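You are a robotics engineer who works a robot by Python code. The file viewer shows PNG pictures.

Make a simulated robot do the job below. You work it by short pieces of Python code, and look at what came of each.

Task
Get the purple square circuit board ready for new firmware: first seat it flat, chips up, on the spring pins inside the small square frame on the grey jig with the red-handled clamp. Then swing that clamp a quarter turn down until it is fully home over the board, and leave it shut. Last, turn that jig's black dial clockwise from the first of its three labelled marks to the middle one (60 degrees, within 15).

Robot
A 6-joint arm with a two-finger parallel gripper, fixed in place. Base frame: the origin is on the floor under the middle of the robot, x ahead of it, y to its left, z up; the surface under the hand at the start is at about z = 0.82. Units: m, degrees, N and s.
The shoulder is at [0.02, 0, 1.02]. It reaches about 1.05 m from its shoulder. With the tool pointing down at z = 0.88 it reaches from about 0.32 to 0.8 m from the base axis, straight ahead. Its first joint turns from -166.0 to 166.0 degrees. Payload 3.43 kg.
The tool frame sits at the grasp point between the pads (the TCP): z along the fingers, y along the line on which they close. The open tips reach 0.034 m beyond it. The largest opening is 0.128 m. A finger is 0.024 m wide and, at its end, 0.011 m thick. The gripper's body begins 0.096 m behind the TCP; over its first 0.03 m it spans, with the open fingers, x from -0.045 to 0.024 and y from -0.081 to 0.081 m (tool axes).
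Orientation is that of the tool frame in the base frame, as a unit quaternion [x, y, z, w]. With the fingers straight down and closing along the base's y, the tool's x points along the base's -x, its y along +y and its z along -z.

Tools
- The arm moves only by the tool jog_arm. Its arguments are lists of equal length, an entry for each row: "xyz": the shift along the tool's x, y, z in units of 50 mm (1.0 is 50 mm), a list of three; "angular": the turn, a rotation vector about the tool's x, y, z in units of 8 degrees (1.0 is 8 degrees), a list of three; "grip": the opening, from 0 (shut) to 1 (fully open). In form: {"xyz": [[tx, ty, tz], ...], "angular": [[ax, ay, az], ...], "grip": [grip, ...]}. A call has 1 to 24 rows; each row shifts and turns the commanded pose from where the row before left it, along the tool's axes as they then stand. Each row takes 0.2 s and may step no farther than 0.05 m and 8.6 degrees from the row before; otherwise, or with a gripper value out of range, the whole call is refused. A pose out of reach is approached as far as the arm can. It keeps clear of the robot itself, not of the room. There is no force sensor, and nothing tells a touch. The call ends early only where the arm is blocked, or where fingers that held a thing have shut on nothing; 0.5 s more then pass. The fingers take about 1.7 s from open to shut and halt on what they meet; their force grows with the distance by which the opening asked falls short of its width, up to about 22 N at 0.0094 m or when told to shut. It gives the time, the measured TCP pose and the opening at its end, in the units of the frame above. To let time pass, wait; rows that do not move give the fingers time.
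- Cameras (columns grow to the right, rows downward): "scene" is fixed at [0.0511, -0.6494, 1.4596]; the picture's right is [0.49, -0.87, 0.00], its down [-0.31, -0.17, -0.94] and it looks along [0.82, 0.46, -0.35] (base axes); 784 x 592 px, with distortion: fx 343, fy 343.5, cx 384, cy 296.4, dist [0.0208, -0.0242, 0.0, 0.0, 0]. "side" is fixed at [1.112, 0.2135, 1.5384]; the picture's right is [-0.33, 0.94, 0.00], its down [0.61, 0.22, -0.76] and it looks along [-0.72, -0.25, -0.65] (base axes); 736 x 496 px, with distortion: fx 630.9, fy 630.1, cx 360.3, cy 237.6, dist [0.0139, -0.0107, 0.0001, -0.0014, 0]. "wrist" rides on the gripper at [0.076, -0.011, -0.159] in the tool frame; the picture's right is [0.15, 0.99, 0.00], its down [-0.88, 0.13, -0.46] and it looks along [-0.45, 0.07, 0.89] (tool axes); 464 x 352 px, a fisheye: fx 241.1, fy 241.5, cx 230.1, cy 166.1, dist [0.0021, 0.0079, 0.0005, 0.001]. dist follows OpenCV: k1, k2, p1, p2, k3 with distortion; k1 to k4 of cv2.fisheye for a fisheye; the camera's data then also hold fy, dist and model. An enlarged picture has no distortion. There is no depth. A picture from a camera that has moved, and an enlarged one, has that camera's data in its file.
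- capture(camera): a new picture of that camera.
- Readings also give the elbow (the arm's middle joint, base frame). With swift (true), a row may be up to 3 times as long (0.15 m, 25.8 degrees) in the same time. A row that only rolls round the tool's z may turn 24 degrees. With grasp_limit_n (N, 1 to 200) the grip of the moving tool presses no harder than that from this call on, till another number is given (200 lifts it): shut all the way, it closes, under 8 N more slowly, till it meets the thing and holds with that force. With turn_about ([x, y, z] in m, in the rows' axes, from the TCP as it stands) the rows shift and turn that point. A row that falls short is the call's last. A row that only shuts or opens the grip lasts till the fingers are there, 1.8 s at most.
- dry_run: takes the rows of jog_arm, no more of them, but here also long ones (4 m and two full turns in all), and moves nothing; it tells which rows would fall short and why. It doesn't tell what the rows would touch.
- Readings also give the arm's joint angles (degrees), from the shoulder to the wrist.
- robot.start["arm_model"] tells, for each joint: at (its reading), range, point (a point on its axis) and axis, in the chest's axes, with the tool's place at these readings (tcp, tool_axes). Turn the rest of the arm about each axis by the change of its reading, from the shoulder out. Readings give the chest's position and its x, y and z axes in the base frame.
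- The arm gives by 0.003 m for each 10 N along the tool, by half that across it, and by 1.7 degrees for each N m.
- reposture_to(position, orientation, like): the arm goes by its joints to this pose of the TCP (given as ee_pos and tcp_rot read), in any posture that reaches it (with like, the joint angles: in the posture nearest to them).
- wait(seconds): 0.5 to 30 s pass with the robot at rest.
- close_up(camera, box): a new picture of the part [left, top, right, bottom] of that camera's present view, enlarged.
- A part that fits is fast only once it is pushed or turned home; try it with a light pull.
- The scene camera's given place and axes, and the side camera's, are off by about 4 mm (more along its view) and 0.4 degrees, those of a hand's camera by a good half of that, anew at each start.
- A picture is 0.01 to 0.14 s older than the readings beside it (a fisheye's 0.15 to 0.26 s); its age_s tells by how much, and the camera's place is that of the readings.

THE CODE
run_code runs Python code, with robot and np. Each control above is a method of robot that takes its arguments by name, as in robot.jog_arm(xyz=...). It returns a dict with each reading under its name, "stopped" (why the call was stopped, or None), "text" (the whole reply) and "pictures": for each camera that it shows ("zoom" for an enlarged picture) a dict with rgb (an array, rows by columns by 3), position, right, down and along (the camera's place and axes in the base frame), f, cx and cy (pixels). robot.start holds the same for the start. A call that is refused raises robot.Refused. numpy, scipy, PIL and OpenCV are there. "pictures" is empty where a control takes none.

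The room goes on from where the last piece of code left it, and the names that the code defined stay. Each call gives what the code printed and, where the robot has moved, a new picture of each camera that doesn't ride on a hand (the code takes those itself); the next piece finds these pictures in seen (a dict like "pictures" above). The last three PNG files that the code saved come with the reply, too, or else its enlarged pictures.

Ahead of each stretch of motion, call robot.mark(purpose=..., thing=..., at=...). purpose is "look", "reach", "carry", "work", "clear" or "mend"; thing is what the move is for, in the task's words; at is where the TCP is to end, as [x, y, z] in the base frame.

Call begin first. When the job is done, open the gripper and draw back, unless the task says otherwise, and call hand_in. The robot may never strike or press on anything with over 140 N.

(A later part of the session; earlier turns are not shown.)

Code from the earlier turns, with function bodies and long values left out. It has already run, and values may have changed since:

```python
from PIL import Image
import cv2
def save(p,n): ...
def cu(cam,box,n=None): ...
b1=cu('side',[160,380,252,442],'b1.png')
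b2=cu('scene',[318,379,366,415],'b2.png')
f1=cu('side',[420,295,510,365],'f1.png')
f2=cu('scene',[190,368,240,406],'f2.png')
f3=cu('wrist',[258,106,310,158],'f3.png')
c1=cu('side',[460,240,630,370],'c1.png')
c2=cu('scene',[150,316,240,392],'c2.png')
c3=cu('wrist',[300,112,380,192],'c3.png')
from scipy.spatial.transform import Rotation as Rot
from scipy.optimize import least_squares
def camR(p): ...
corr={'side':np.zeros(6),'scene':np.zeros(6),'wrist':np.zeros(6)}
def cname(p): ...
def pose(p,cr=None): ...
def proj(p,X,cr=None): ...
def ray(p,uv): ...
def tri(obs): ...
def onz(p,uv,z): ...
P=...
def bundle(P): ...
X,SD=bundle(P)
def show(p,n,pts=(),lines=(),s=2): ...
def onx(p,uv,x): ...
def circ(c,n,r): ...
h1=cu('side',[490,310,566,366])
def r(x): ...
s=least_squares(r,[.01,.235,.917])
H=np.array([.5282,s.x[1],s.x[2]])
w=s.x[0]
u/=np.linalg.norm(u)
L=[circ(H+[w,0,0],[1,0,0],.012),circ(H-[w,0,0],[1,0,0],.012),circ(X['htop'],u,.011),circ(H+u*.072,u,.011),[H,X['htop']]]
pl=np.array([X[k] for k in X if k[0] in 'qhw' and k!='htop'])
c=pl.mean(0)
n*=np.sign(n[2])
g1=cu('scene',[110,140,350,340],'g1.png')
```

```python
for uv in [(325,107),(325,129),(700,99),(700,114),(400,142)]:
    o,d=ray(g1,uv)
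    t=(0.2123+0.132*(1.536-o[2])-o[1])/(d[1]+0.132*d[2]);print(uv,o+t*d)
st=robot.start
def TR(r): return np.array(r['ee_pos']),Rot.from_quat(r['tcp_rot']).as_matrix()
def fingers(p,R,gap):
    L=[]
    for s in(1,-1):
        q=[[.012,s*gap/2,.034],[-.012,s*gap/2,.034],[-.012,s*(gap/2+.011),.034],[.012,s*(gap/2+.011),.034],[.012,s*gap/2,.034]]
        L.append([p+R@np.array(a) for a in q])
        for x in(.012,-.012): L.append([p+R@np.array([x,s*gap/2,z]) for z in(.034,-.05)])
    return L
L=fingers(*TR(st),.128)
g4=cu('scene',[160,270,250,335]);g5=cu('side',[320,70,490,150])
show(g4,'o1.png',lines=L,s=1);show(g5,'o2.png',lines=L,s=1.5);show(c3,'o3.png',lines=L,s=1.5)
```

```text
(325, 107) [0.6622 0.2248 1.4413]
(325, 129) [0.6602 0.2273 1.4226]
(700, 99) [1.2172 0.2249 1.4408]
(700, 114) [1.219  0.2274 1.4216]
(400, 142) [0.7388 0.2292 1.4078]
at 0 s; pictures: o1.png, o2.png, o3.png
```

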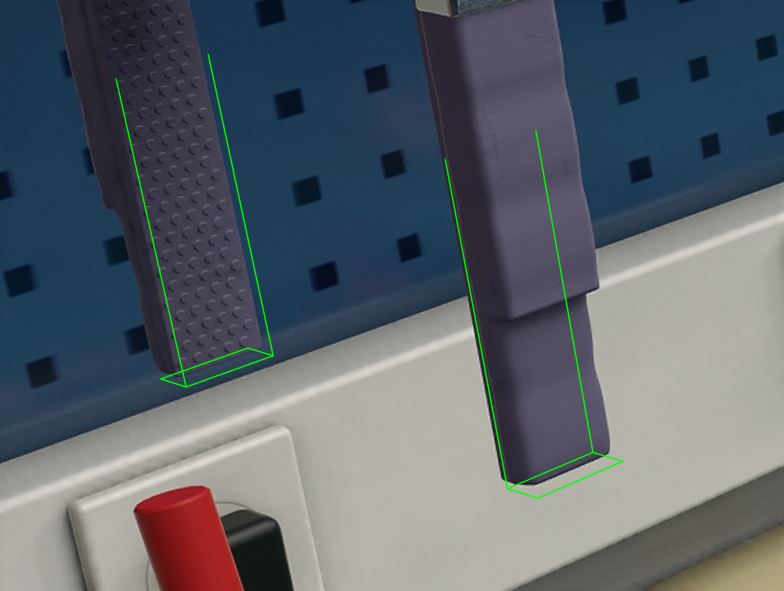

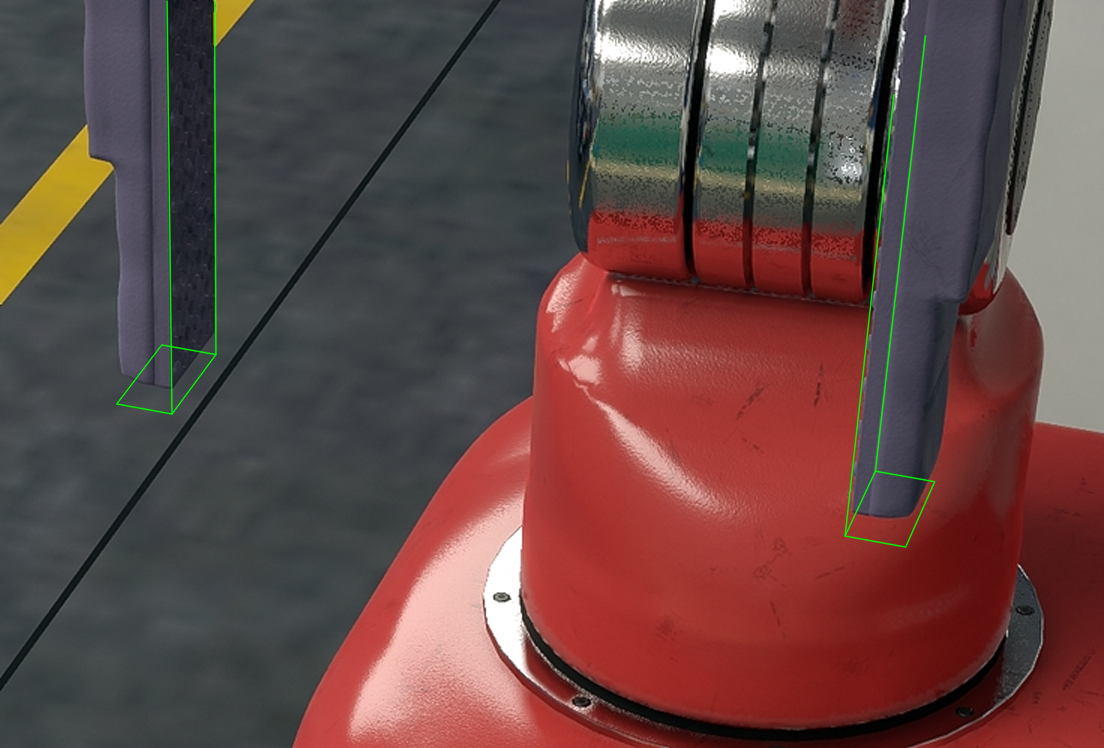

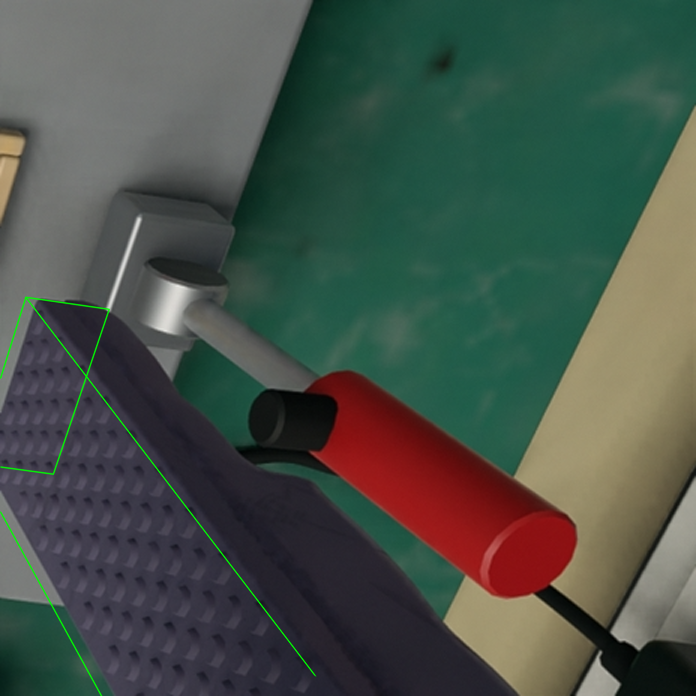

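```python
# K: known finger corners (picture, pixel, tcp pos, R, sx, sy, gap)
p0,R0=TR(st)
K=[(g5,(172/1.5,388/1.5),p0,R0,-1,-1,.128),(g5,(852/1.5,514/1.5),p0,R0,-1,1,.128),
   (g4,(178,374),p0,R0,1,1,.128),(g4,(262,346),p0,R0,-1,1,.128),(g4,(501,479),p0,R0,1,-1,.128),(c3,(36/1.5,301/1.5),p0,R0,1,1,.128)]
def bundle(P,K):
    keys=list(P); X0=np.array([tri(P[k])[0] for k in keys])
    names=['side','scene','wrist']
    sig={'side':np.r_[.003,.003,.005,[np.radians(.3)]*3],'scene':np.r_[.003,.003,.005,[np.radians(.3)]*3],'wrist':np.r_[.0017,.0017,.003,[np.radians(.17)]*3]}
    def res(x):
        cr={n:x[6*i:6*i+6] for i,n in enumerate(names)}; fg=x[18:21]; X=x[21:].reshape(-1,3); r=[]
        for k,Xk in zip(keys,X):
            for p,uv in P[k]:
                sg=np.hypot(1,.00015*p['f']/np.linalg.norm(Xk-p['position']))
                r+=list((proj(p,Xk,cr)-uv)/sg)
        for p,uv,t,R,sx,sy,g in K:
            Xk=t+R@np.array([sx*(.012+fg[0]),sy*(g/2+fg[1]),.034+fg[2]])
            sg=np.hypot(1,.0005*p['f']/np.linalg.norm(Xk-p['position']))
            r+=list((proj(p,Xk,cr)-uv)/sg)
        for n in names: r+=list(cr[n]/sig[n])
        r+=list(fg/[.001,.0005,.0007])
        return np.array(r)
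    s=least_squares(res,np.r_[np.concatenate([corr[n] for n in names]),0,0,0,X0.ravel()],x_scale=1e-3)
    for i,n in enumerate(names): corr[n]=s.x[6*i:6*i+6]; print(n,corr[n][:3]*1000,np.degrees(corr[n][3:]))
    print('fg',s.x[18:21]*1000,'rms',np.sqrt(np.mean(s.fun[:-21]**2)),'K res',s.fun[-21-2*len(K):-21].round(1))
    cov=np.linalg.inv(s.jac.T@s.jac); sd=np.sqrt(np.diag(cov))[21:].reshape(-1,3)
    return dict(zip(keys,s.x[21:].reshape(-1,3))),dict(zip(keys,sd))
X,SD=bundle(P,K)
for k in ['A','B','C','D','p1','p4','pin','htop']: print(k,X[k],SD[k]*1000)
am=st['arm_model'];CH=np.array(st['chest position'])
def fk(q):
    T=np.eye(4);pts=[]
    for i in range(7):
        a=np.array(am['axis'][i]);c=np.array(am['point'][i]);pts.append(T[:3,:3]@c+T[:3,3]+CH)
        M=np.eye(4);M[:3,:3]=Rot.from_rotvec(a*np.radians(q[i]-am['at'][i])).as_matrix();M[:3,3]=c-M[:3,:3]@c;T=T@M
    return T[:3,:3]@am['tcp']+T[:3,3]+CH,T[:3,:3]@np.array(am['tool_axes']).T,np.array(pts)
def ik(p,R,q0):
    def r(q):
        a,B,_=fk(q);return np.r_[(a-p)*10,Rot.from_matrix(R.T@B).as_rotvec(),q[2]]
    return least_squares(r,q0).x
Rd=np.diag([-1.,1,-1])
def ori(yaw,tilt=0): return Rot.from_euler('x',tilt,degrees=True).as_matrix()@Rot.from_euler('z',yaw,degrees=True).as_matrix()@Rd
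q=np.array(am['at'])
for nme,p,R in [('grasp',[.724,-.134,.861],ori(54.6)),('place',[.528,.1575,.922],ori(90)),('h0',[.528,.24,1.04],ori(90,70)),('h50',[.528,.15,1.02],ori(90,20)),('h1',[.528,.13,.93],ori(90,-30)),('d0',[.556,.04,.90],ori(90,23.5)),('d1',[.556,.04,.90],ori(30,23.5))]:
    q=ik(np.array(p),R,q);print(nme,q.round(1),fk(q)[2][[3,4,5]].round(3).tolist())
```

```text
side [-0.7883  1.708   4.1635] [-0.0597  0.0961 -0.1359]
scene [ 0.8669  0.51   -2.0417] [0.1249 0.0661 0.0477]
wrist [0.2821 0.3182 4.3309] [-0.0453 -0.0412 -0.1368]
fg [-0.4955  0.3626 -0.3268] rms 0.515497158599412 K res [ 0.2  0.8 -0.4 -0.4  0.   0.7 -0.  -0.2  0.1 -0.5  0.2 -0.1]
A [ 0.6998 -0.1387  0.8336] [1.2539 1.1498 1.6799]
B [ 0.7217 -0.1076  0.8336] [1.297  1.0975 1.6799]
C [ 0.7526 -0.1297  0.8335] [1.3915 1.1821 1.7163]
D [ 0.7307 -0.1606  0.8337] [1.3465 1.2363 1.7145]
p1 [0.522  0.1577 0.8803] [0.7502 0.7642 1.416 ]
p4 [0.537  0.1576 0.8802] [0.7739 0.7661 1.4158]
pin [0.5576 0.0493 0.8796] [0.798  0.6815 1.3996]
htop [0.5297 0.2626 1.0493] [0.6601 0.9147 1.0019]
grasp [ 10.7  50.8   0.   63.4  -0.   65.8 -65.3] [[0.348, -0.063, 1.24], [0.479, -0.088, 1.224], [0.724, -0.134, 1.112]]
place [-17.3  21.5   0.  104.4  -0.   54.2 -72.7] [[0.195, 0.054, 1.376], [0.317, 0.092, 1.333], [0.528, 0.158, 1.173]]
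h0 [  -0.5   22.4   -0.   111.    75.5   76.  -131.5] [[0.209, 0.001, 1.373], [0.33, 0.002, 1.314], [0.528, 0.004, 1.126]]
h50 [ -7.2  13.9  -0.  102.3  22.4  63.1 -92.9] [[0.153, 0.017, 1.397], [0.285, 0.033, 1.376], [0.528, 0.064, 1.256]]
h1 [-26.7  27.9   0.   98.4 -28.3  70.6 -49.7] [[0.218, 0.099, 1.353], [0.331, 0.157, 1.309], [0.528, 0.255, 1.147]]
d0 [   6.4   25.7    0.   105.    28.7   55.7 -114.1] [[0.227, -0.023, 1.361], [0.35, -0.037, 1.308], [0.556, -0.06, 1.13]]
d1 [  6.3  25.7  -0.  105.   28.7  55.7 -54.1] [[0.227, -0.023, 1.361], [0.35, -0.037, 1.308], [0.556, -0.06, 1.13]]
at 0 s; pictures: none, as the robot has not moved
```

```python
from scipy.spatial.transform import Slerp
cmd={'p':p0.copy(),'R':R0.copy(),'g':1.0}; last=st
def rows(poses):
    p,R=cmd['p'],cmd['R'];xyz=[];ang=[];g=[]
    for P_,R_,g_ in poses:
        xyz.append((R.T@(P_-p)/.05).tolist());ang.append((np.degrees(Rot.from_matrix(R.T@R_).as_rotvec())/8).tolist());g.append(float(np.clip(g_,0,1)));p,R=P_,R_
    return dict(xyz=xyz,angular=ang,grip=g)
def run(poses,**kw):
    global last
    a=rows(poses);last=robot.jog_arm(**a,**kw)
    cmd['p'],cmd['R'],cmd['g']=np.array(poses[-1][0]),poses[-1][1],poses[-1][2]
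    p,R=TR(last);print('stopped',last['stopped'],'t',last['time_s'],'pos',p,'err mm',(p-cmd['p'])*1000,'rot err',np.degrees(Rot.from_matrix(R@cmd['R'].T).as_rotvec()),'gap',last['finger_gap'],last['joint angles'])
    return last
def dry(poses):
    a=rows(poses);print('n',len(poses),'max',np.linalg.norm(a['xyz'],axis=1).max(),np.linalg.norm(a['angular'],axis=1).max());print(robot.dry_run(**a)['text'])
ease=lambda t:(lambda t:t*t*(3-2*t))(float(np.clip(t,0,1)))
def bez(C,t):
    C=[np.array(c,float) for c in C]
    while len(C)>1: C=[a*(1-t)+b*t for a,b in zip(C[:-1],C[1:])]
    return C[0]
def path(ctrl,R1,g1,n,rot=(0,1),gr=(0,1)):
    C=[cmd['p']]+list(ctrl);ts=np.linspace(0,1,400);pts=np.array([bez(C,t) for t in ts]);s=np.r_[0,np.cumsum(np.linalg.norm(np.diff(pts,axis=0),axis=1))];s/=max(s[-1],1e-9)
    sl=Slerp([0,1],Rot.from_matrix([cmd['R'],R1]));out=[]
    for i in range(1,n+1):
        t=i/n;out.append((bez(C,np.interp(ease(t),s,ts)),sl(ease((t-rot[0])/(rot[1]-rot[0]))).as_matrix(),cmd['g']+(g1-cmd['g'])*np.clip((t-gr[0])/(gr[1]-gr[0]),0,1)))
    return out
Bc=np.mean([X[k] for k in 'ABCD'],0)
e=X['B']-X['A']+X['C']-X['D'];e2=X['A']-X['D']+X['B']-X['C'];yawB=(np.degrees(np.arctan2(e[1],e[0]))+np.degrees(np.arctan2(e2[1],e2[0]))-90)/2;print(Bc,yawB)
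pre=np.array([Bc[0],Bc[1],.885])
ps=path([pre+[0,0,.15],pre],ori(yawB),.066/.128,16,rot=(0,.9),gr=(0,.7))
dry(ps)
robot.mark(purpose='reach',thing='purple square circuit board',at=[Bc[0],Bc[1],.8605])
run(ps)
w1=robot.capture(camera='wrist')['pictures']['wrist'];save(w1,'w1.png')
e1=cu('side',[140,350,270,445],'e1.png');e2=cu('scene',[314,372,370,414],'e2.png')
```

```text
[ 0.7262 -0.1342  0.8336] 54.61109787307089
n 16 max 0.8464792454575042 0.710192939423326
every row is in reach
stopped None t 3.8 pos [ 0.7256 -0.133   0.8854] err mm [-0.6006  1.1514  0.4   ] rot err [-0.1578  0.3056  0.0571] gap 0.0672 [10.6, 49.8, 0.0, 61.5, -0.3, 68.9, -65.2]
at 4 s; pictures: scene, side, w1.png, e1.png, e2.png
```

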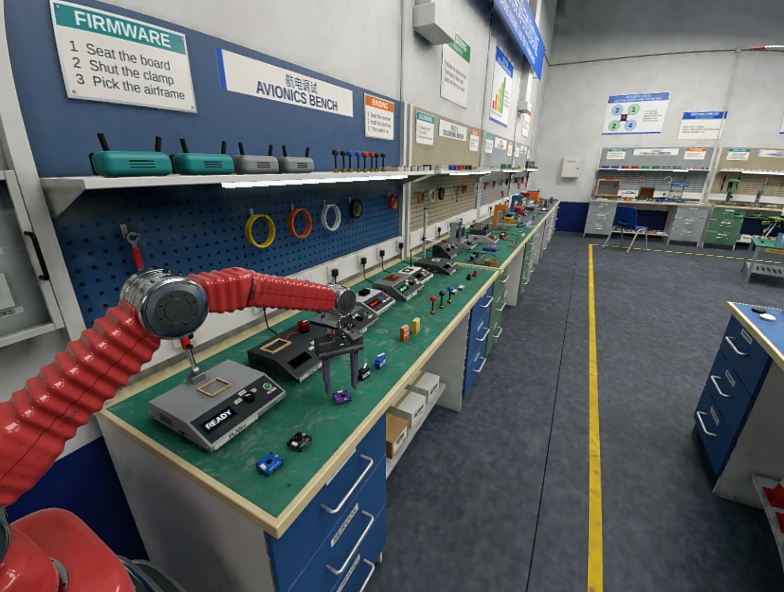

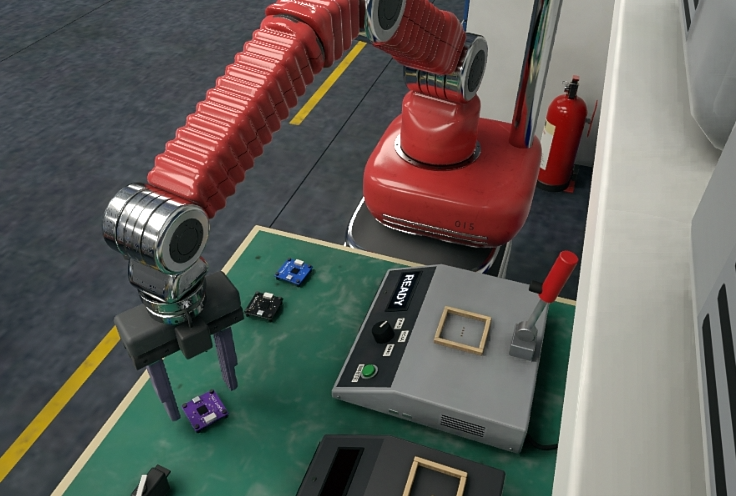

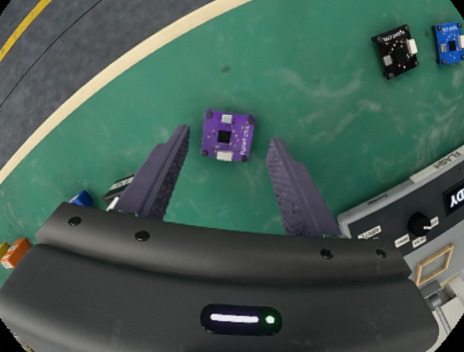

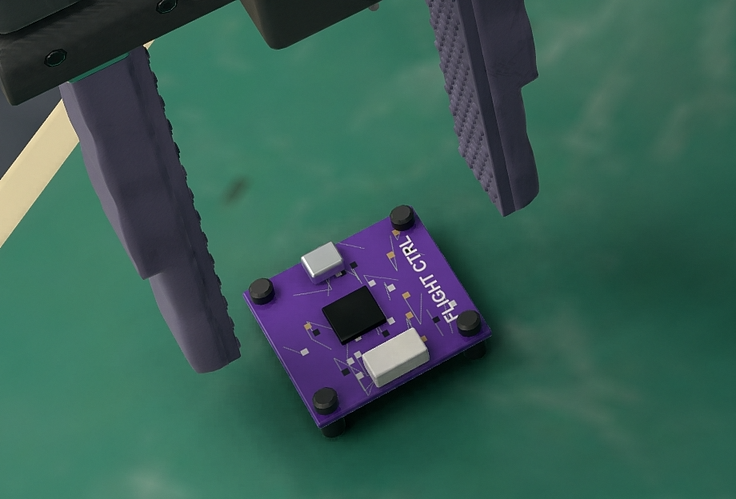

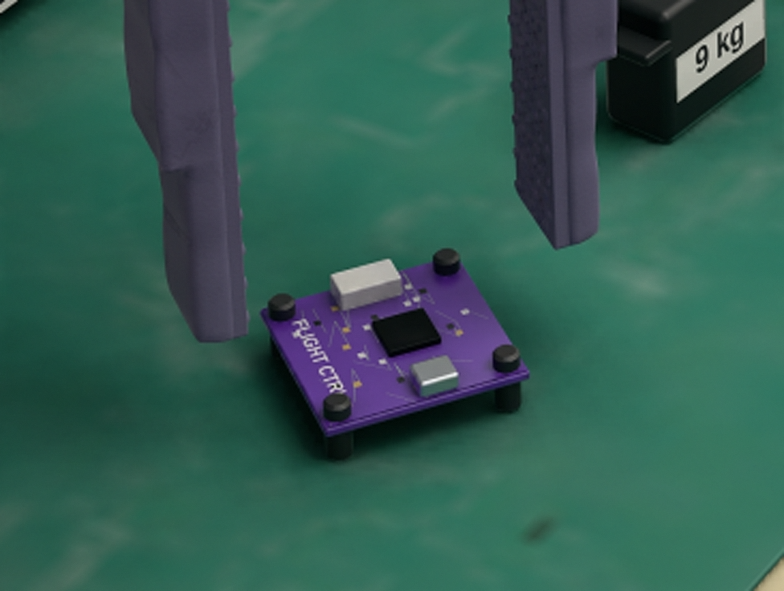

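```python
e3=cu('wrist',[170,80,290,200],'e3.png')
p1_,R1_=TR(last)
L=fingers(p1_,R1_,.0672)
show(e3,'o3.png',pts=[X[k] for k in 'ABCD'],lines=L,s=2);show(e1,'o1.png',lines=L,s=1);show(e2,'o2.png',lines=L,s=1)
```

```text
at 4 s; pictures: o3.png, o1.png, o2.png
```

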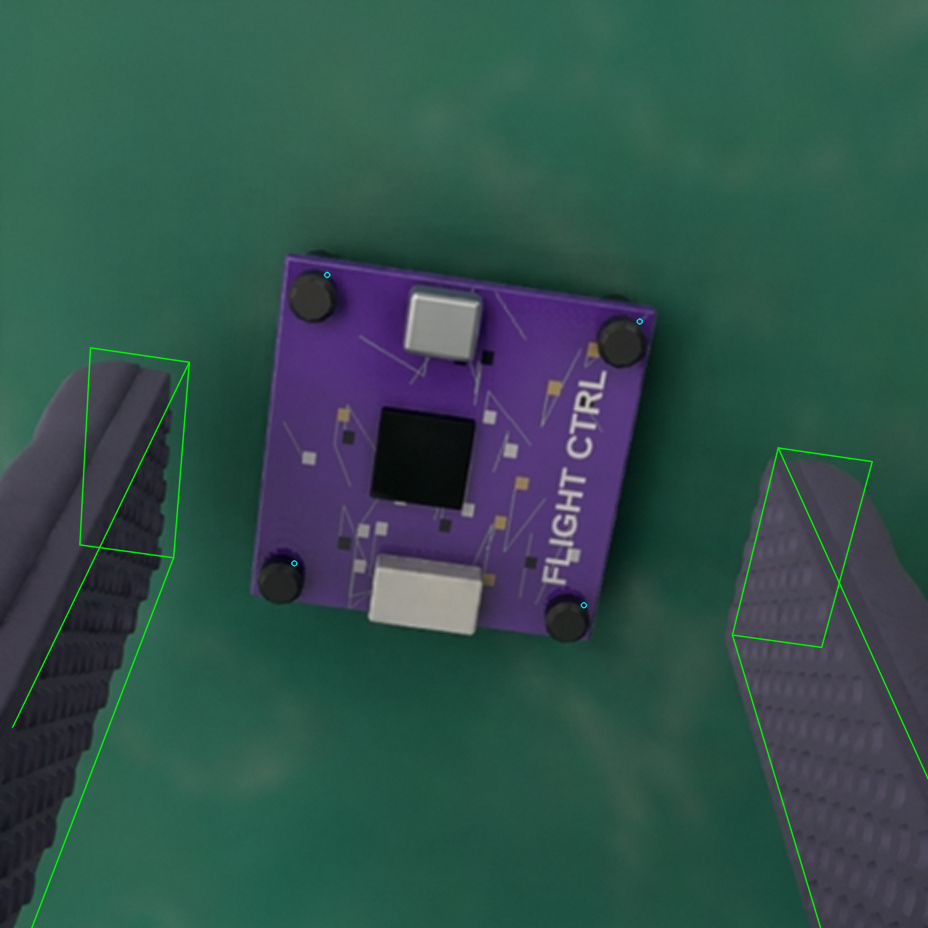

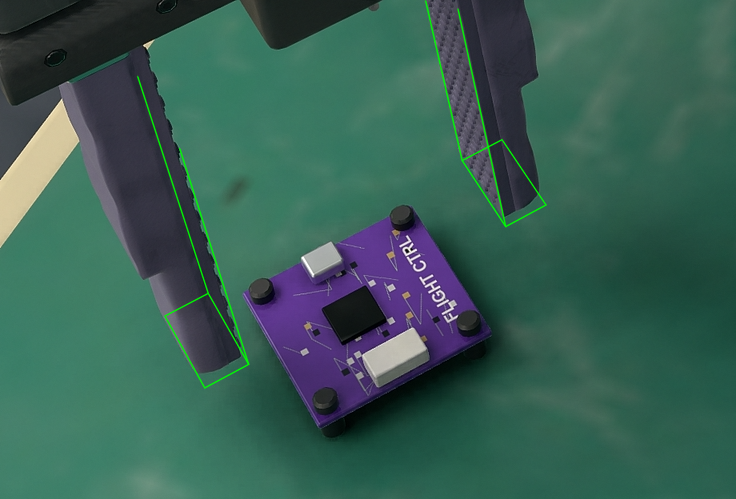

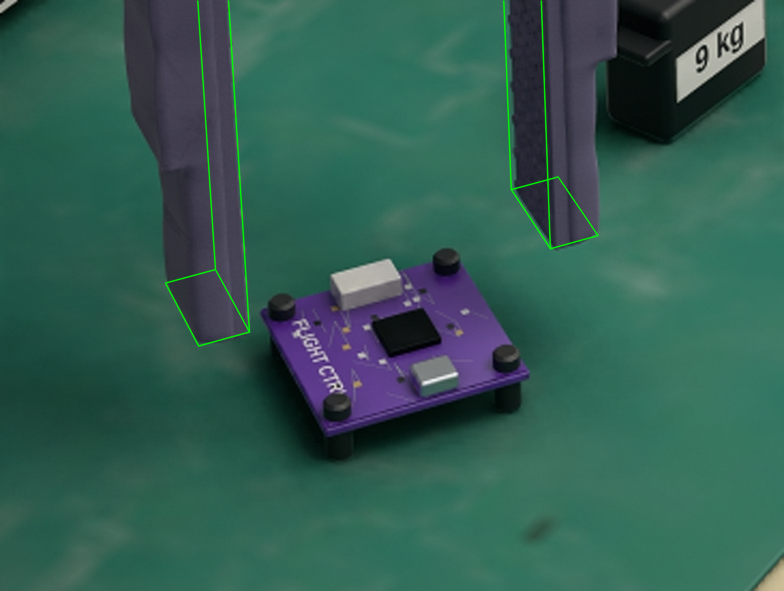

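```python
for k,uv in zip('ABCD',[(622,344),(567,622),(280,583),(312,298)]): P[k].append((e3,(uv[0]/2-.25,uv[1]/2-.25)))
P['cA']=[(b1,(429,75)),(b2,(325,378)),(e3,(656/2,311/2))]
P['cB']=[(b1,(550,268)),(b2,(260,257)),(e3,(591/2,640/2))]
P['cC']=[(b1,(286,409)),(e3,(250/2,594/2))]
P['cD']=[(b1,(169,209)),(b2,(528,317)),(e3,(287/2,256/2))]
K+=[(e1,(503,217),p1_,R1_,-1,1,.0672),(e1,(241,357),p1_,R1_,-1,-1,.0672),(e2,(247,335),p1_,R1_,1,1,.0672),(e2,(555,249),p1_,R1_,1,-1,.0672),
    (e3,(171/2,374/2),p1_,R1_,1,-1,.0672),(e3,(770/2,457/2),p1_,R1_,1,1,.0672)]
X,SD=bundle(P,K)
for k in ['A','B','C','D','cA','cB','cC','cD','p1','p4','pin','htop']: print(k,X[k],SD[k]*1000,tri(P[k])[1])
Bc=np.mean([X[k] for k in 'ABCD'],0);print(Bc,R1_.T@(Bc-p1_))
```

```text
side [-1.3595  0.362   2.4862] [-0.2079  0.1779 -0.3028]
scene [ 2.6403  1.3433 -1.0107] [ 0.2283 -0.0884 -0.001 ]
wrist [ 1.3223 -1.1967  4.6566] [-0.3098  0.0096 -0.2065]
fg [-0.3413  0.666  -0.4435] rms 0.5288518072501911 K res [-0.5 -0.1 -0.5 -0.3  0.1  0.9  0.7 -0.2  0.3 -0.1 -1.3  1.   0.3 -0.6  0.4 -0.8  0.2  0.  -0.   0.7 -0.2 -1.1  0.7  0. ]
A [ 0.7014 -0.1369  0.8334] [0.2552 0.2659 0.8016] [0.04, 0.15, 0.36, 0.27]
B [ 0.7233 -0.1059  0.8334] [0.2579 0.2671 0.7991] [0.06, 0.23, 0.09, 0.23]
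C [ 0.7542 -0.1279  0.8334] [0.2706 0.2743 0.8064] [0.11, 0.13, 0.29, 0.12]
D [ 0.7324 -0.1588  0.8335] [0.2692 0.2717 0.8102] [0.08, 0.08, 0.26, 0.18]
cA [ 0.6961 -0.1374  0.8293] [0.2598 0.2724 0.8063] [0.25, 0.13, 0.18]
cB [ 0.7224 -0.1004  0.8294] [0.2636 0.2743 0.8032] [0.05, 0.15, 0.16]
cC [ 0.7595 -0.1269  0.83  ] [0.2998 0.3039 0.852 ] [0.04, 0.04]
cD [ 0.7334 -0.1638  0.8298] [0.2748 0.277  0.8158] [0.16, 0.06, 0.1]
p1 [0.5225 0.1592 0.8801] [0.4144 0.3886 0.824 ] [0.05, 0.12, 0.13]
p4 [0.5375 0.1591 0.8801] [0.4135 0.3782 0.8243] [0.11, 0.09, 0.17]
pin [0.5584 0.0508 0.8794] [0.3203 0.3135 0.7823] [0.09, 0.17, 0.22]
htop [0.5294 0.2637 1.0495] [0.498  0.4777 0.833 ] [0.1, 0.46, 0.53]
[ 0.7278 -0.1324  0.8334] [-0.0021 -0.0016  0.052 ]
at 4 s; pictures: none, as the robot has not moved
```

```python
tg=np.array([.7282,-.1331,.8596])
robot.mark(purpose='reach',thing='purple square circuit board',at=tg.tolist())
run(path([tg+[0,0,.012],tg],ori(yawB),.056/.128,4,gr=(0,.25)))
p2_,R2_=TR(last);print(R2_.T@(Bc-p2_))
L=fingers(p2_,R2_,last['finger_gap'])
a1=cu('side',[160,380,252,442],'o1.png');a2=cu('scene',[318,379,366,415],'o2.png');a3=cu('wrist',[170,80,290,200],'o3.png')
```

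```text
stopped None t 5.6 pos [ 0.7264 -0.1312  0.862 ] err mm [-1.8  1.9  2.4] rot err [-0.1578  0.3056  0.0571] gap 0.0559 [10.4, 51.2, 0.0, 62.4, -0.3, 66.6, -65.0]
[ 0.     -0.0019  0.0286]
at 6 s; pictures: scene, side, o1.png, o2.png, o3.png
```

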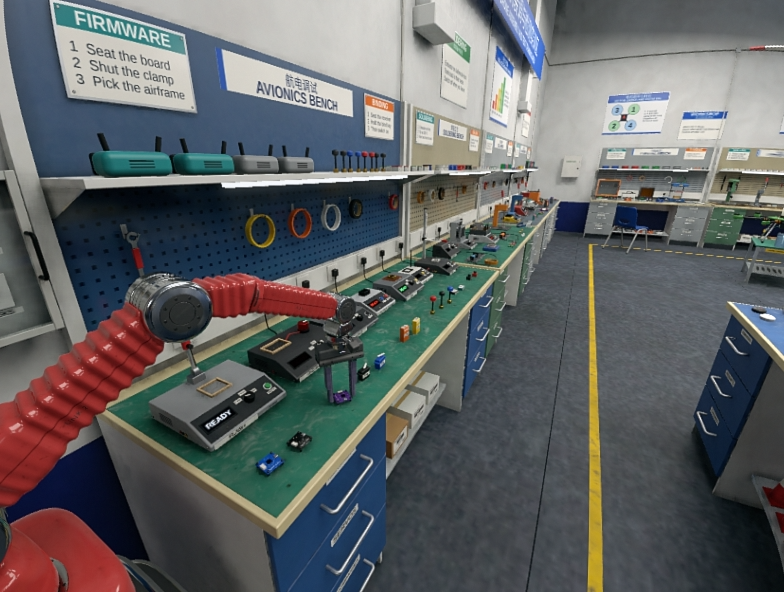

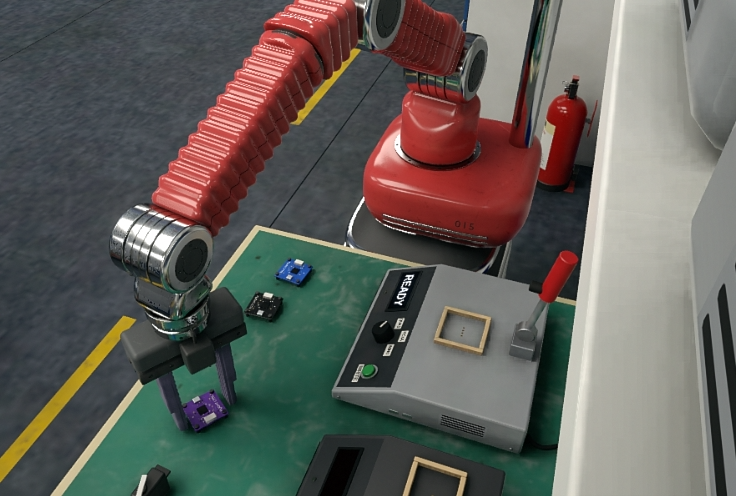

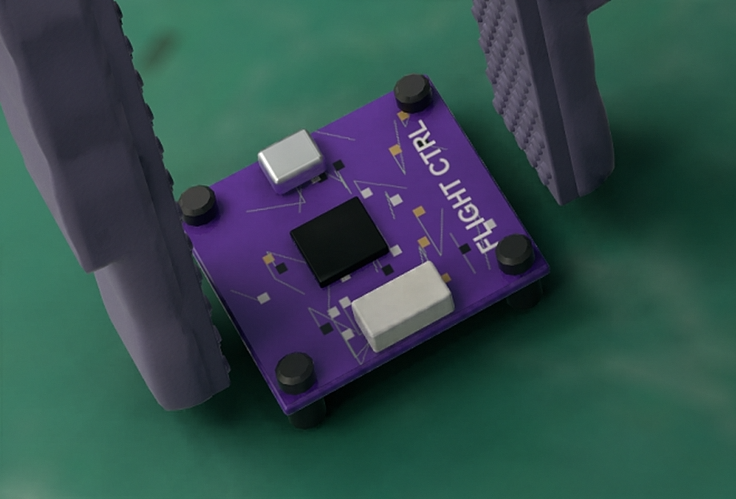

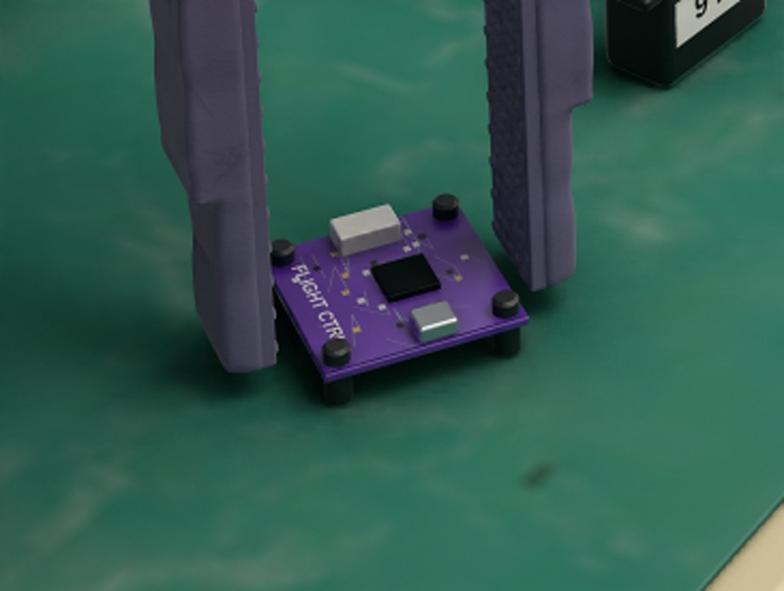

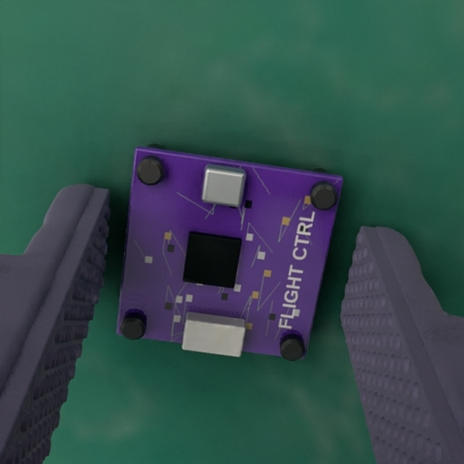

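```python
def tipfit(obs,R,g,p_init):
    def r(t): return np.concatenate([(proj(p,t+R@np.array([sx*.01166,sy*(g/2+.00066),.03356]))-uv)/p['f']*np.linalg.norm(t-p['position'])*1000 for p,uv,sx,sy in obs])
    s=least_squares(r,p_init);return s.x,s.fun
print(tipfit([(a1,(561,206),-1,1),(a1,(229,386),-1,-1),(a2,(276,365),1,1),(a2,(532,291),1,-1)],R2_,.0559,p2_))
for k,uv in zip('ABCD',[(323,196),(292,349),(132,326),(149,170)]): print(k,onz(a3,uv,X[k][2])-X[k])
print(last['text']);print(a3['position'], p2_+R2_@(R1_.T@(e3['position']-p1_)))
print(fk(last['joint angles'])[0],fk([10.6, 49.8, 0.0, 61.5, -0.3, 68.9, -65.2])[0])
r_=robot.capture(camera='wrist');print(r_['text'])
```

```text
(array([ 0.7272, -0.1314,  0.8608]), array([-0.2799,  0.1516,  0.5203, -0.2069,  0.3727, -0.2701, -0.1067,  0.225 ]))
A [-0.0003  0.0015  0.    ]
B [-0.0004  0.0015  0.    ]
C [-0.0006  0.0013  0.    ]
D [-0.0005  0.0014  0.    ]
time_s: 5.6
ee_pos: [0.7264, -0.1312, 0.862]
tcp_rot: [-0.459, 0.888, 0.0, -0.003]
finger_gap: 0.0559
joint angles: [10.4, 51.2, 0.0, 62.4, -0.3, 66.6, -65.0]
elbow: [0.3522, -0.0638, 1.2399]
joints allow a turn about the tool's z of: [230.0, -100.0]
chest position: [0.0003, -0.0004, 1.0182]
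chest axes: [[1.0, -0.0003, -0.0005], [0.0003, 1.0, 0.0], [0.0005, 0.0, 1.0]]
[ 0.693  -0.199   1.0199] [ 0.6925 -0.1999  1.021 ]
[ 0.7266 -0.1314  0.8632] [ 0.7253 -0.1337  0.8869]
taken
at 6 s; pictures: none, as the robot has not moved
```

```python
tg=cmd['p']+np.array([.0008,-.0008,-.0013])
robot.mark(purpose='reach',thing='purple square circuit board',at=[.728,-.1323,.8597])
run([(tg,cmd['R'],cmd['g']),(tg,cmd['R'],0)],grasp_limit_n=14)
p3_,R3_=TR(last)
a1=cu('side',[160,380,252,442],'o1.png');a2=cu('scene',[318,379,366,415],'o2.png');a3=cu('wrist',[170,80,290,200],'o3.png')
```

```text
stopped None t 6.9 pos [ 0.7286 -0.1337  0.8594] err mm [-0.4  0.2  1.1] rot err [ 0.     -0.      0.1588] gap 0.0455 [10.6, 51.3, 0.0, 62.4, -0.1, 66.3, -65.2]
at 7 s; pictures: scene, side, o1.png, o2.png, o3.png
```

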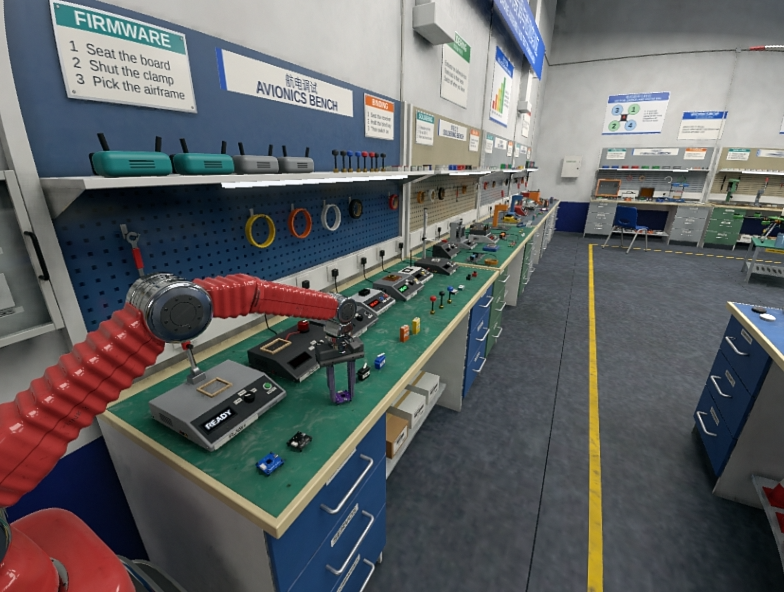

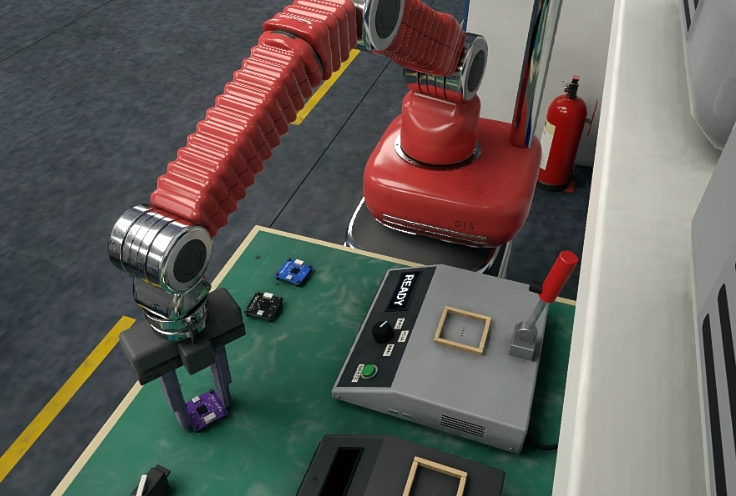

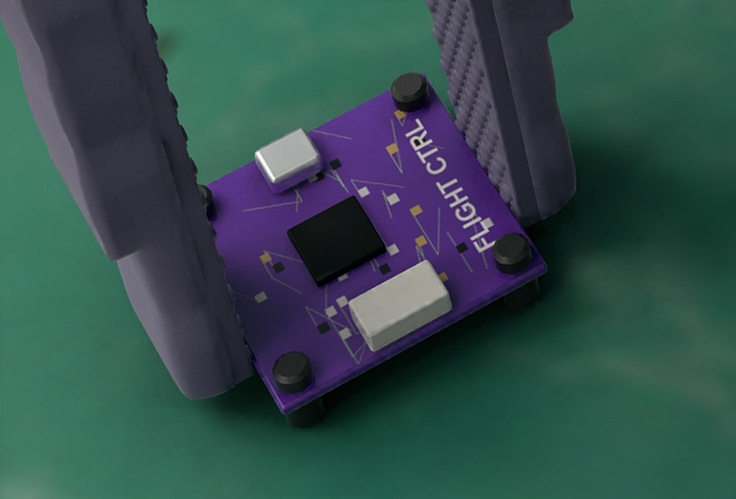

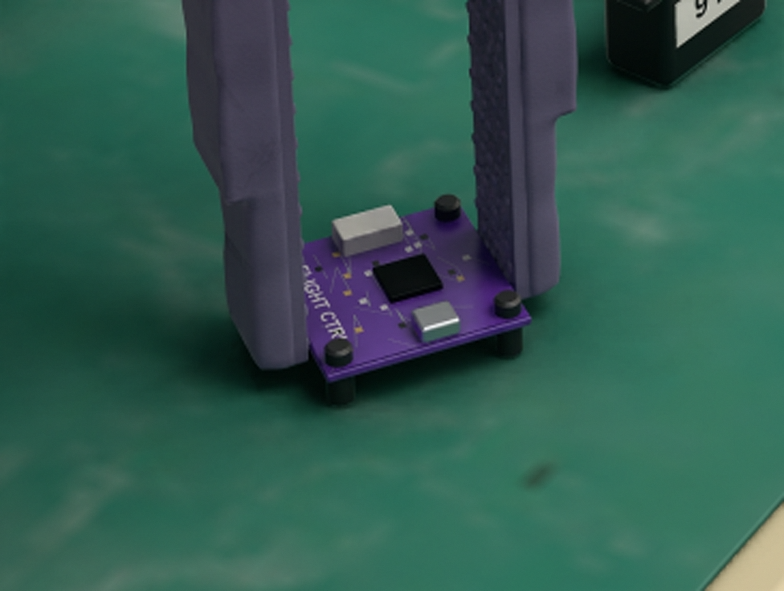

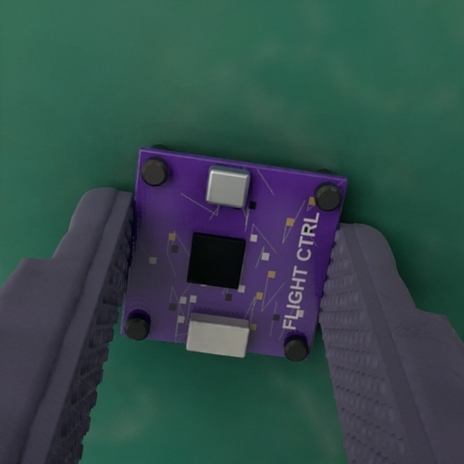

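```python
Fc=np.mean([X[k] for k in['p1','p2','p3','p4']],0);print(Fc)
pre=np.array([Fc[0],Fc[1],.936])
ps=path([cmd['p']+[0,0,.09],cmd['p']+[0,0,.17],pre+[0,0,.10],pre],ori(90),0,18,rot=(.2,.85))
print(np.array([p[0] for p in ps]));dry(ps)
robot.mark(purpose='carry',thing='purple square circuit board',at=[Fc[0],Fc[1],.922])
run(ps)
p4_,R4_=TR(last)
k1=cu('side',[420,285,510,365],'o1.png');k2=cu('scene',[188,362,242,406],'o2.png');k3=cu('wrist',[170,80,290,200]);show(k3,'o3.png',s=2)
```

```text
[0.53   0.1592 0.8801]
[[ 0.729  -0.1339  0.8625]
 [ 0.7289 -0.1338  0.8743]
 [ 0.7283 -0.1329  0.8928]
 [ 0.7256 -0.1289  0.9166]
 [ 0.7182 -0.118   0.9425]
 [ 0.7049 -0.0984  0.9653]
 [ 0.6872 -0.0724  0.9823]
 [ 0.667  -0.0426  0.9937]
 [ 0.6456 -0.0111  1.0005]
 [ 0.6239  0.0209  1.0032]
 [ 0.6027  0.0521  1.0023]
 [ 0.5827  0.0816  0.9981]
 [ 0.5646  0.1081  0.9906]
 [ 0.5494  0.1305  0.9799]
 [ 0.5382  0.1471  0.9663]
 [ 0.5319  0.1563  0.9515]
 [ 0.5301  0.159   0.9402]
 [ 0.53    0.1592  0.936 ]]
n 18 max 0.7746277890466846 0.5657074253922163
every row is in reach
stopped None t 10.8 pos [0.529  0.1609 0.9375] err mm [-1.0019  1.7422  1.5   ] rot err [-0.     -0.      0.1621] gap 0.0455 [-17.6, 20.5, 0.0, 103.1, 0.0, 56.4, -72.6]
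at 11 s; pictures: scene, side, o1.png, o2.png, o3.png
```

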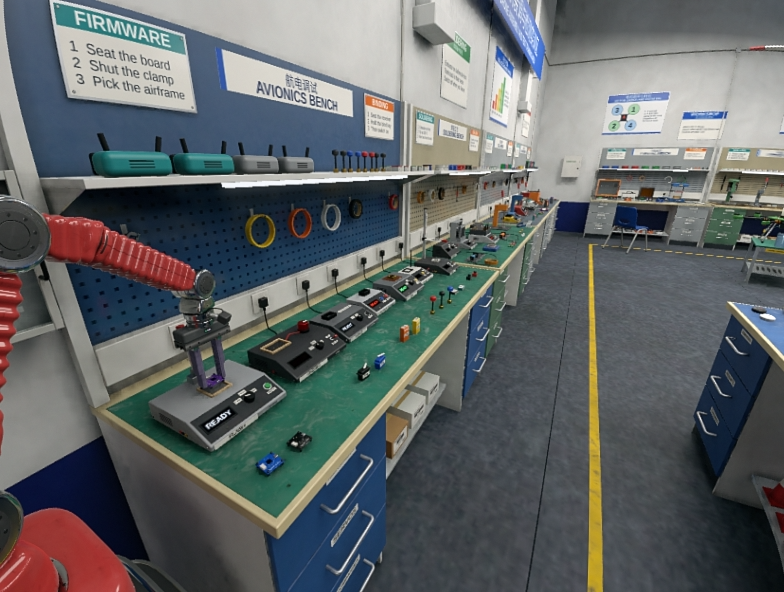

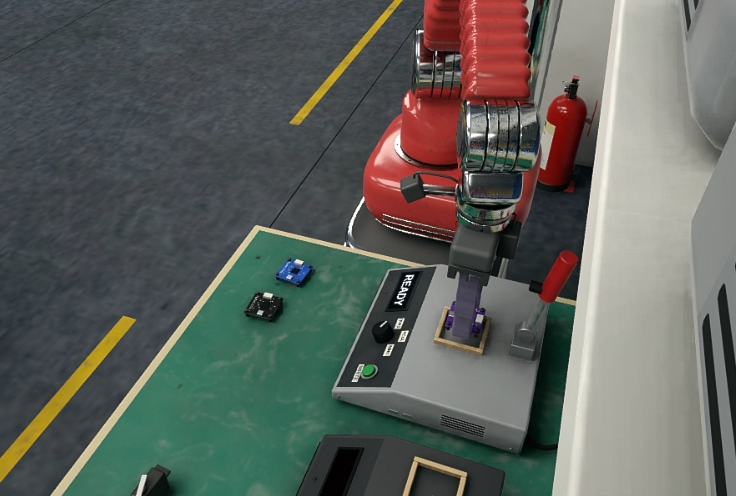

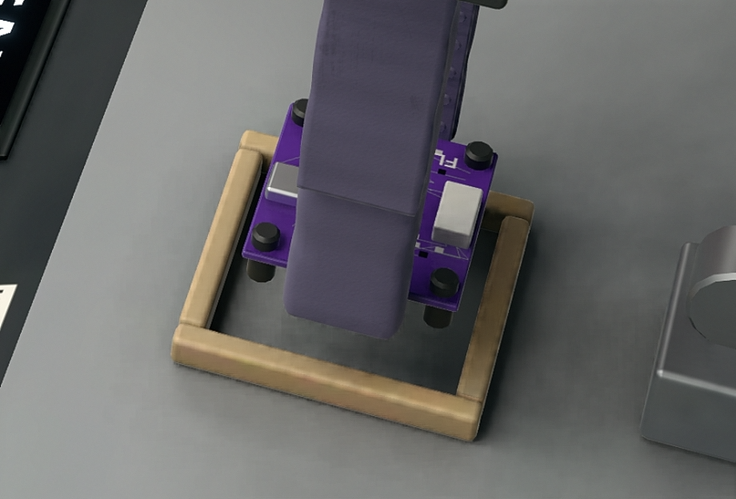

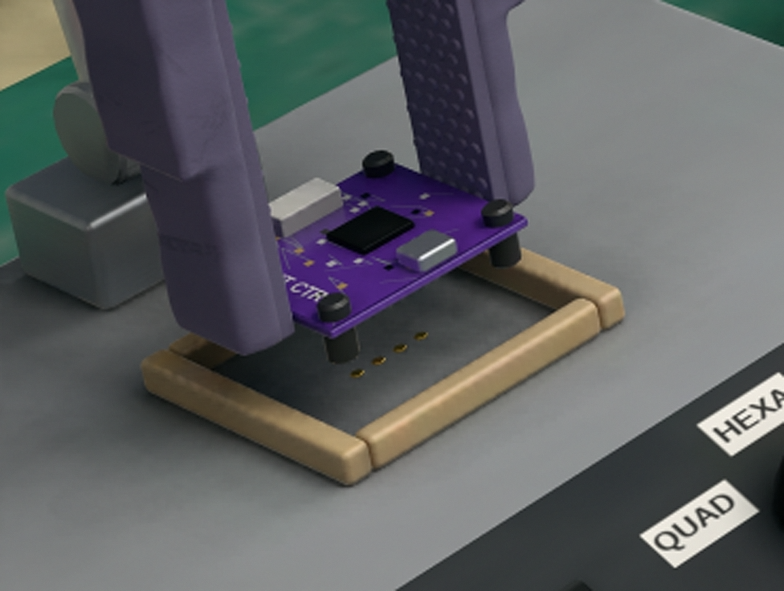

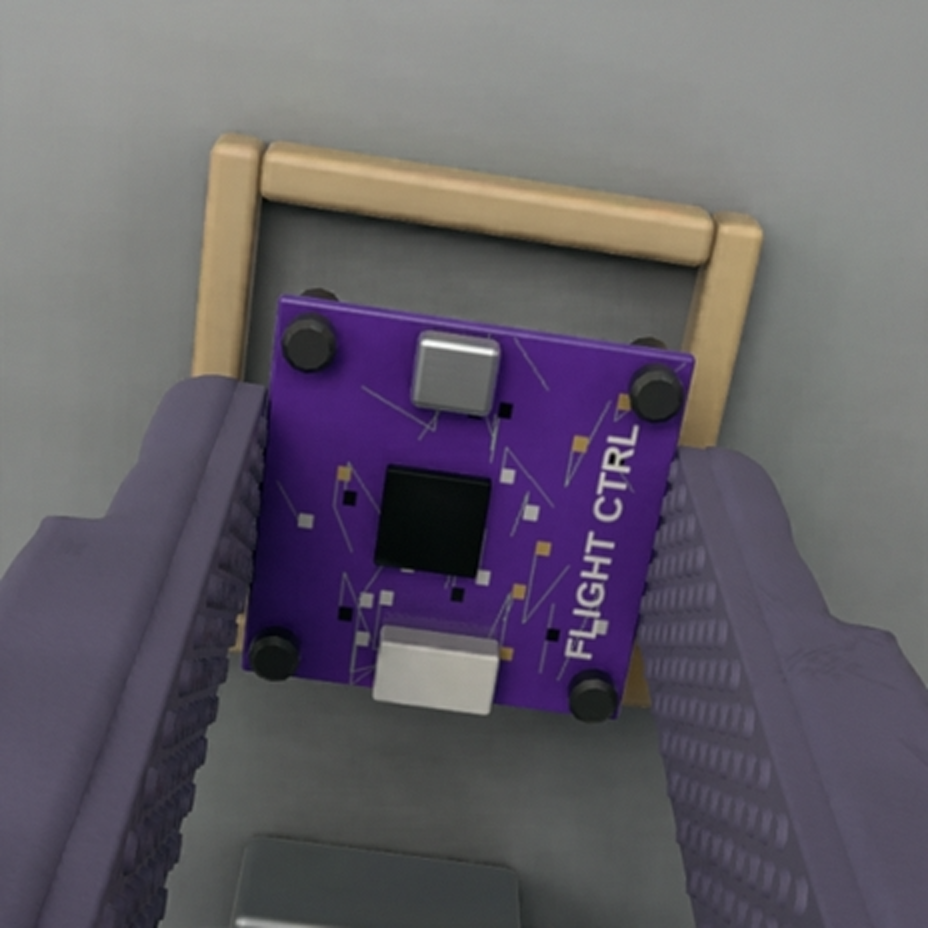

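```python
h=lambda u,v:(u/2-.25,v/2-.25)
Q={'A':[(k2,(333,302)),(k3,h(657,395))],'B':[(k1,(479,150)),(k3,h(592,698))],'C':[(k1,(444,278)),(k2,(378,159)),(k3,h(272,656))],'D':[(k1,(265,232)),(k2,(497,208)),(k3,h(308,345))]}
Y={k:tri(o) for k,o in Q.items()};print(Y)
print(np.mean([Y[k][0] for k in Y],0)-Fc)
print(tri(Q['C'][:2]),tri(Q['D'][:2]))
print(tipfit([(k2,(293,335),1,1),(k3,h(268,386),1,-1),(k3,h(677,448),1,1)],R4_,.0455,p4_))
def sq(c,a,z): return [np.array([c[0]+i*a,c[1]+j*a,z]) for i,j in[(1,1),(1,-1),(-1,-1),(-1,1),(1,1)]]
L=[sq(Fc,.0335,.8796),sq(Fc,.0335,.8876),sq(Fc,.0275,.8876)]
show(f1,'o1.png',lines=L,s=1.3);show(f2,'o2.png',lines=L,s=1.3)
```

```text
{'A': (array([0.5102, 0.1418, 0.9109]), [0.48, 0.48]), 'B': (array([0.5103, 0.1788, 0.9124]), [0.23, 0.23]), 'C': (array([0.5478, 0.179 , 0.9114]), [0.35, 0.35, 0.63]), 'D': (array([0.5479, 0.1412, 0.9115]), [0.61, 0.41, 0.95])}
[-0.001   0.0011  0.0314]
(array([0.5477, 0.1787, 0.9113]), [0.02, 0.02]) (array([0.5479, 0.1406, 0.9114]), [0.03, 0.03])
(array([0.5289, 0.1616, 0.9367]), array([-0.5902, -0.0836, -0.2368, -0.1539, -0.3091, -0.4895]))
at 11 s; pictures: o1.png, o2.png
```

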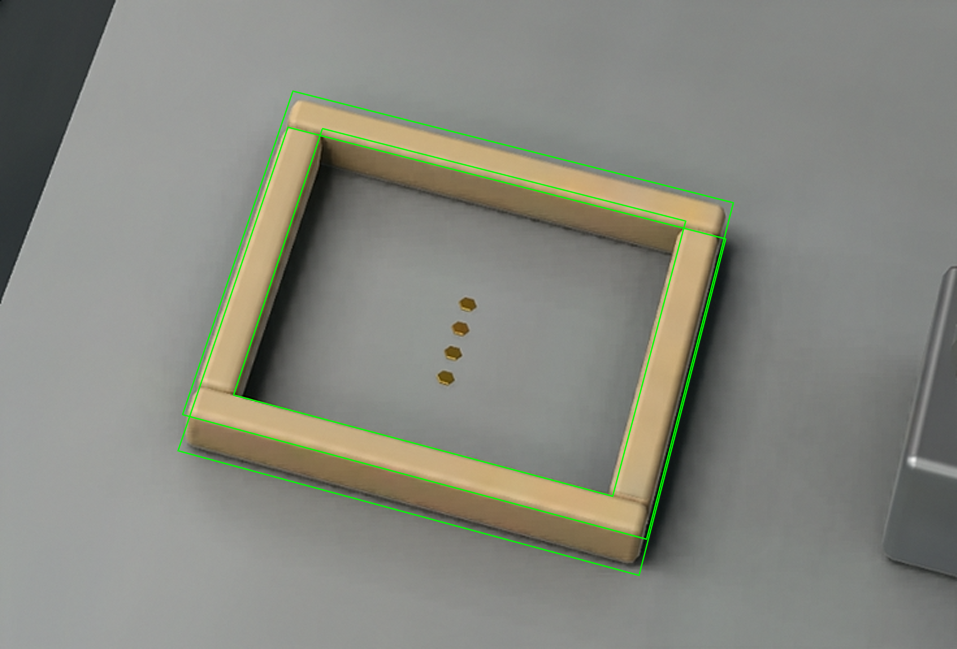

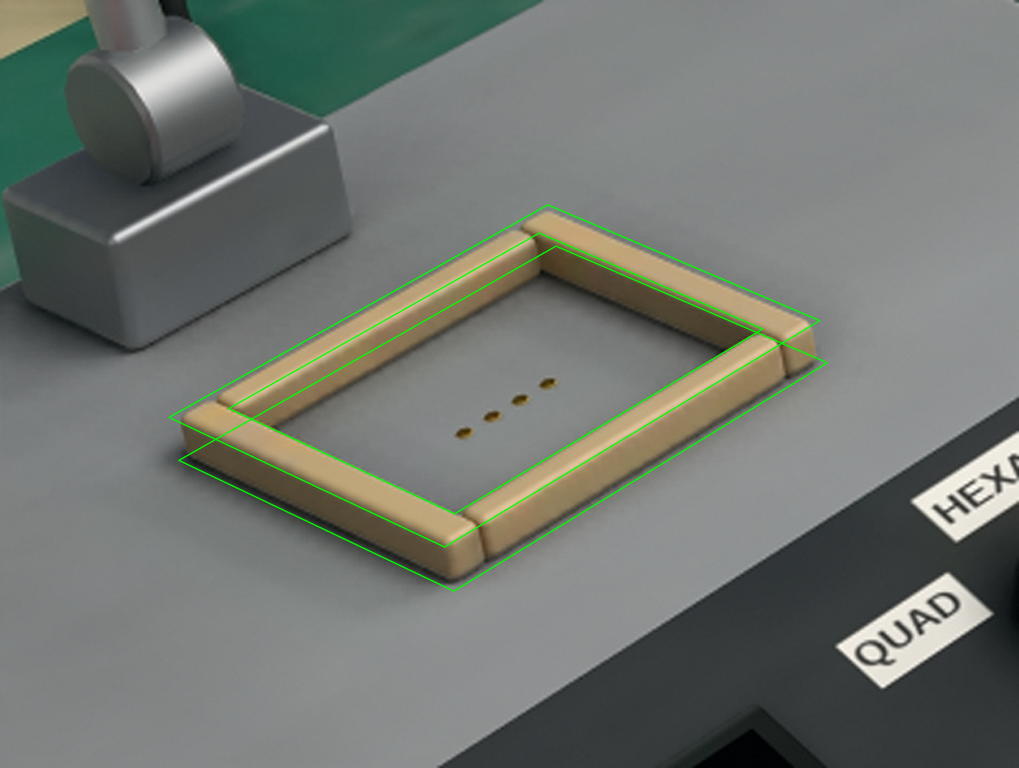

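```python
tg=cmd['p']+np.array([.001,-.0008,-.016])
robot.mark(purpose='carry',thing='purple square circuit board',at=[Fc[0],Fc[1],.9215])
run(path([tg+[0,0,.008],tg],ori(90),0,4))
p5_,R5_=TR(last)
k1=cu('side',[420,285,510,365],'o1.png');k2=cu('scene',[188,362,242,406],'o2.png');k3=cu('wrist',[170,80,290,200]);show(k3,'o3.png',s=2)
```

```text
stopped None t 11.9 pos [0.529  0.1599 0.9222] err mm [-2.0019  1.5422  2.2   ] rot err [-0.081   0.081   0.1621] gap 0.0455 [-17.4, 21.6, 0.0, 104.0, -0.1, 54.5, -72.7]
at 12 s; pictures: scene, side, o1.png, o2.png, o3.png
```

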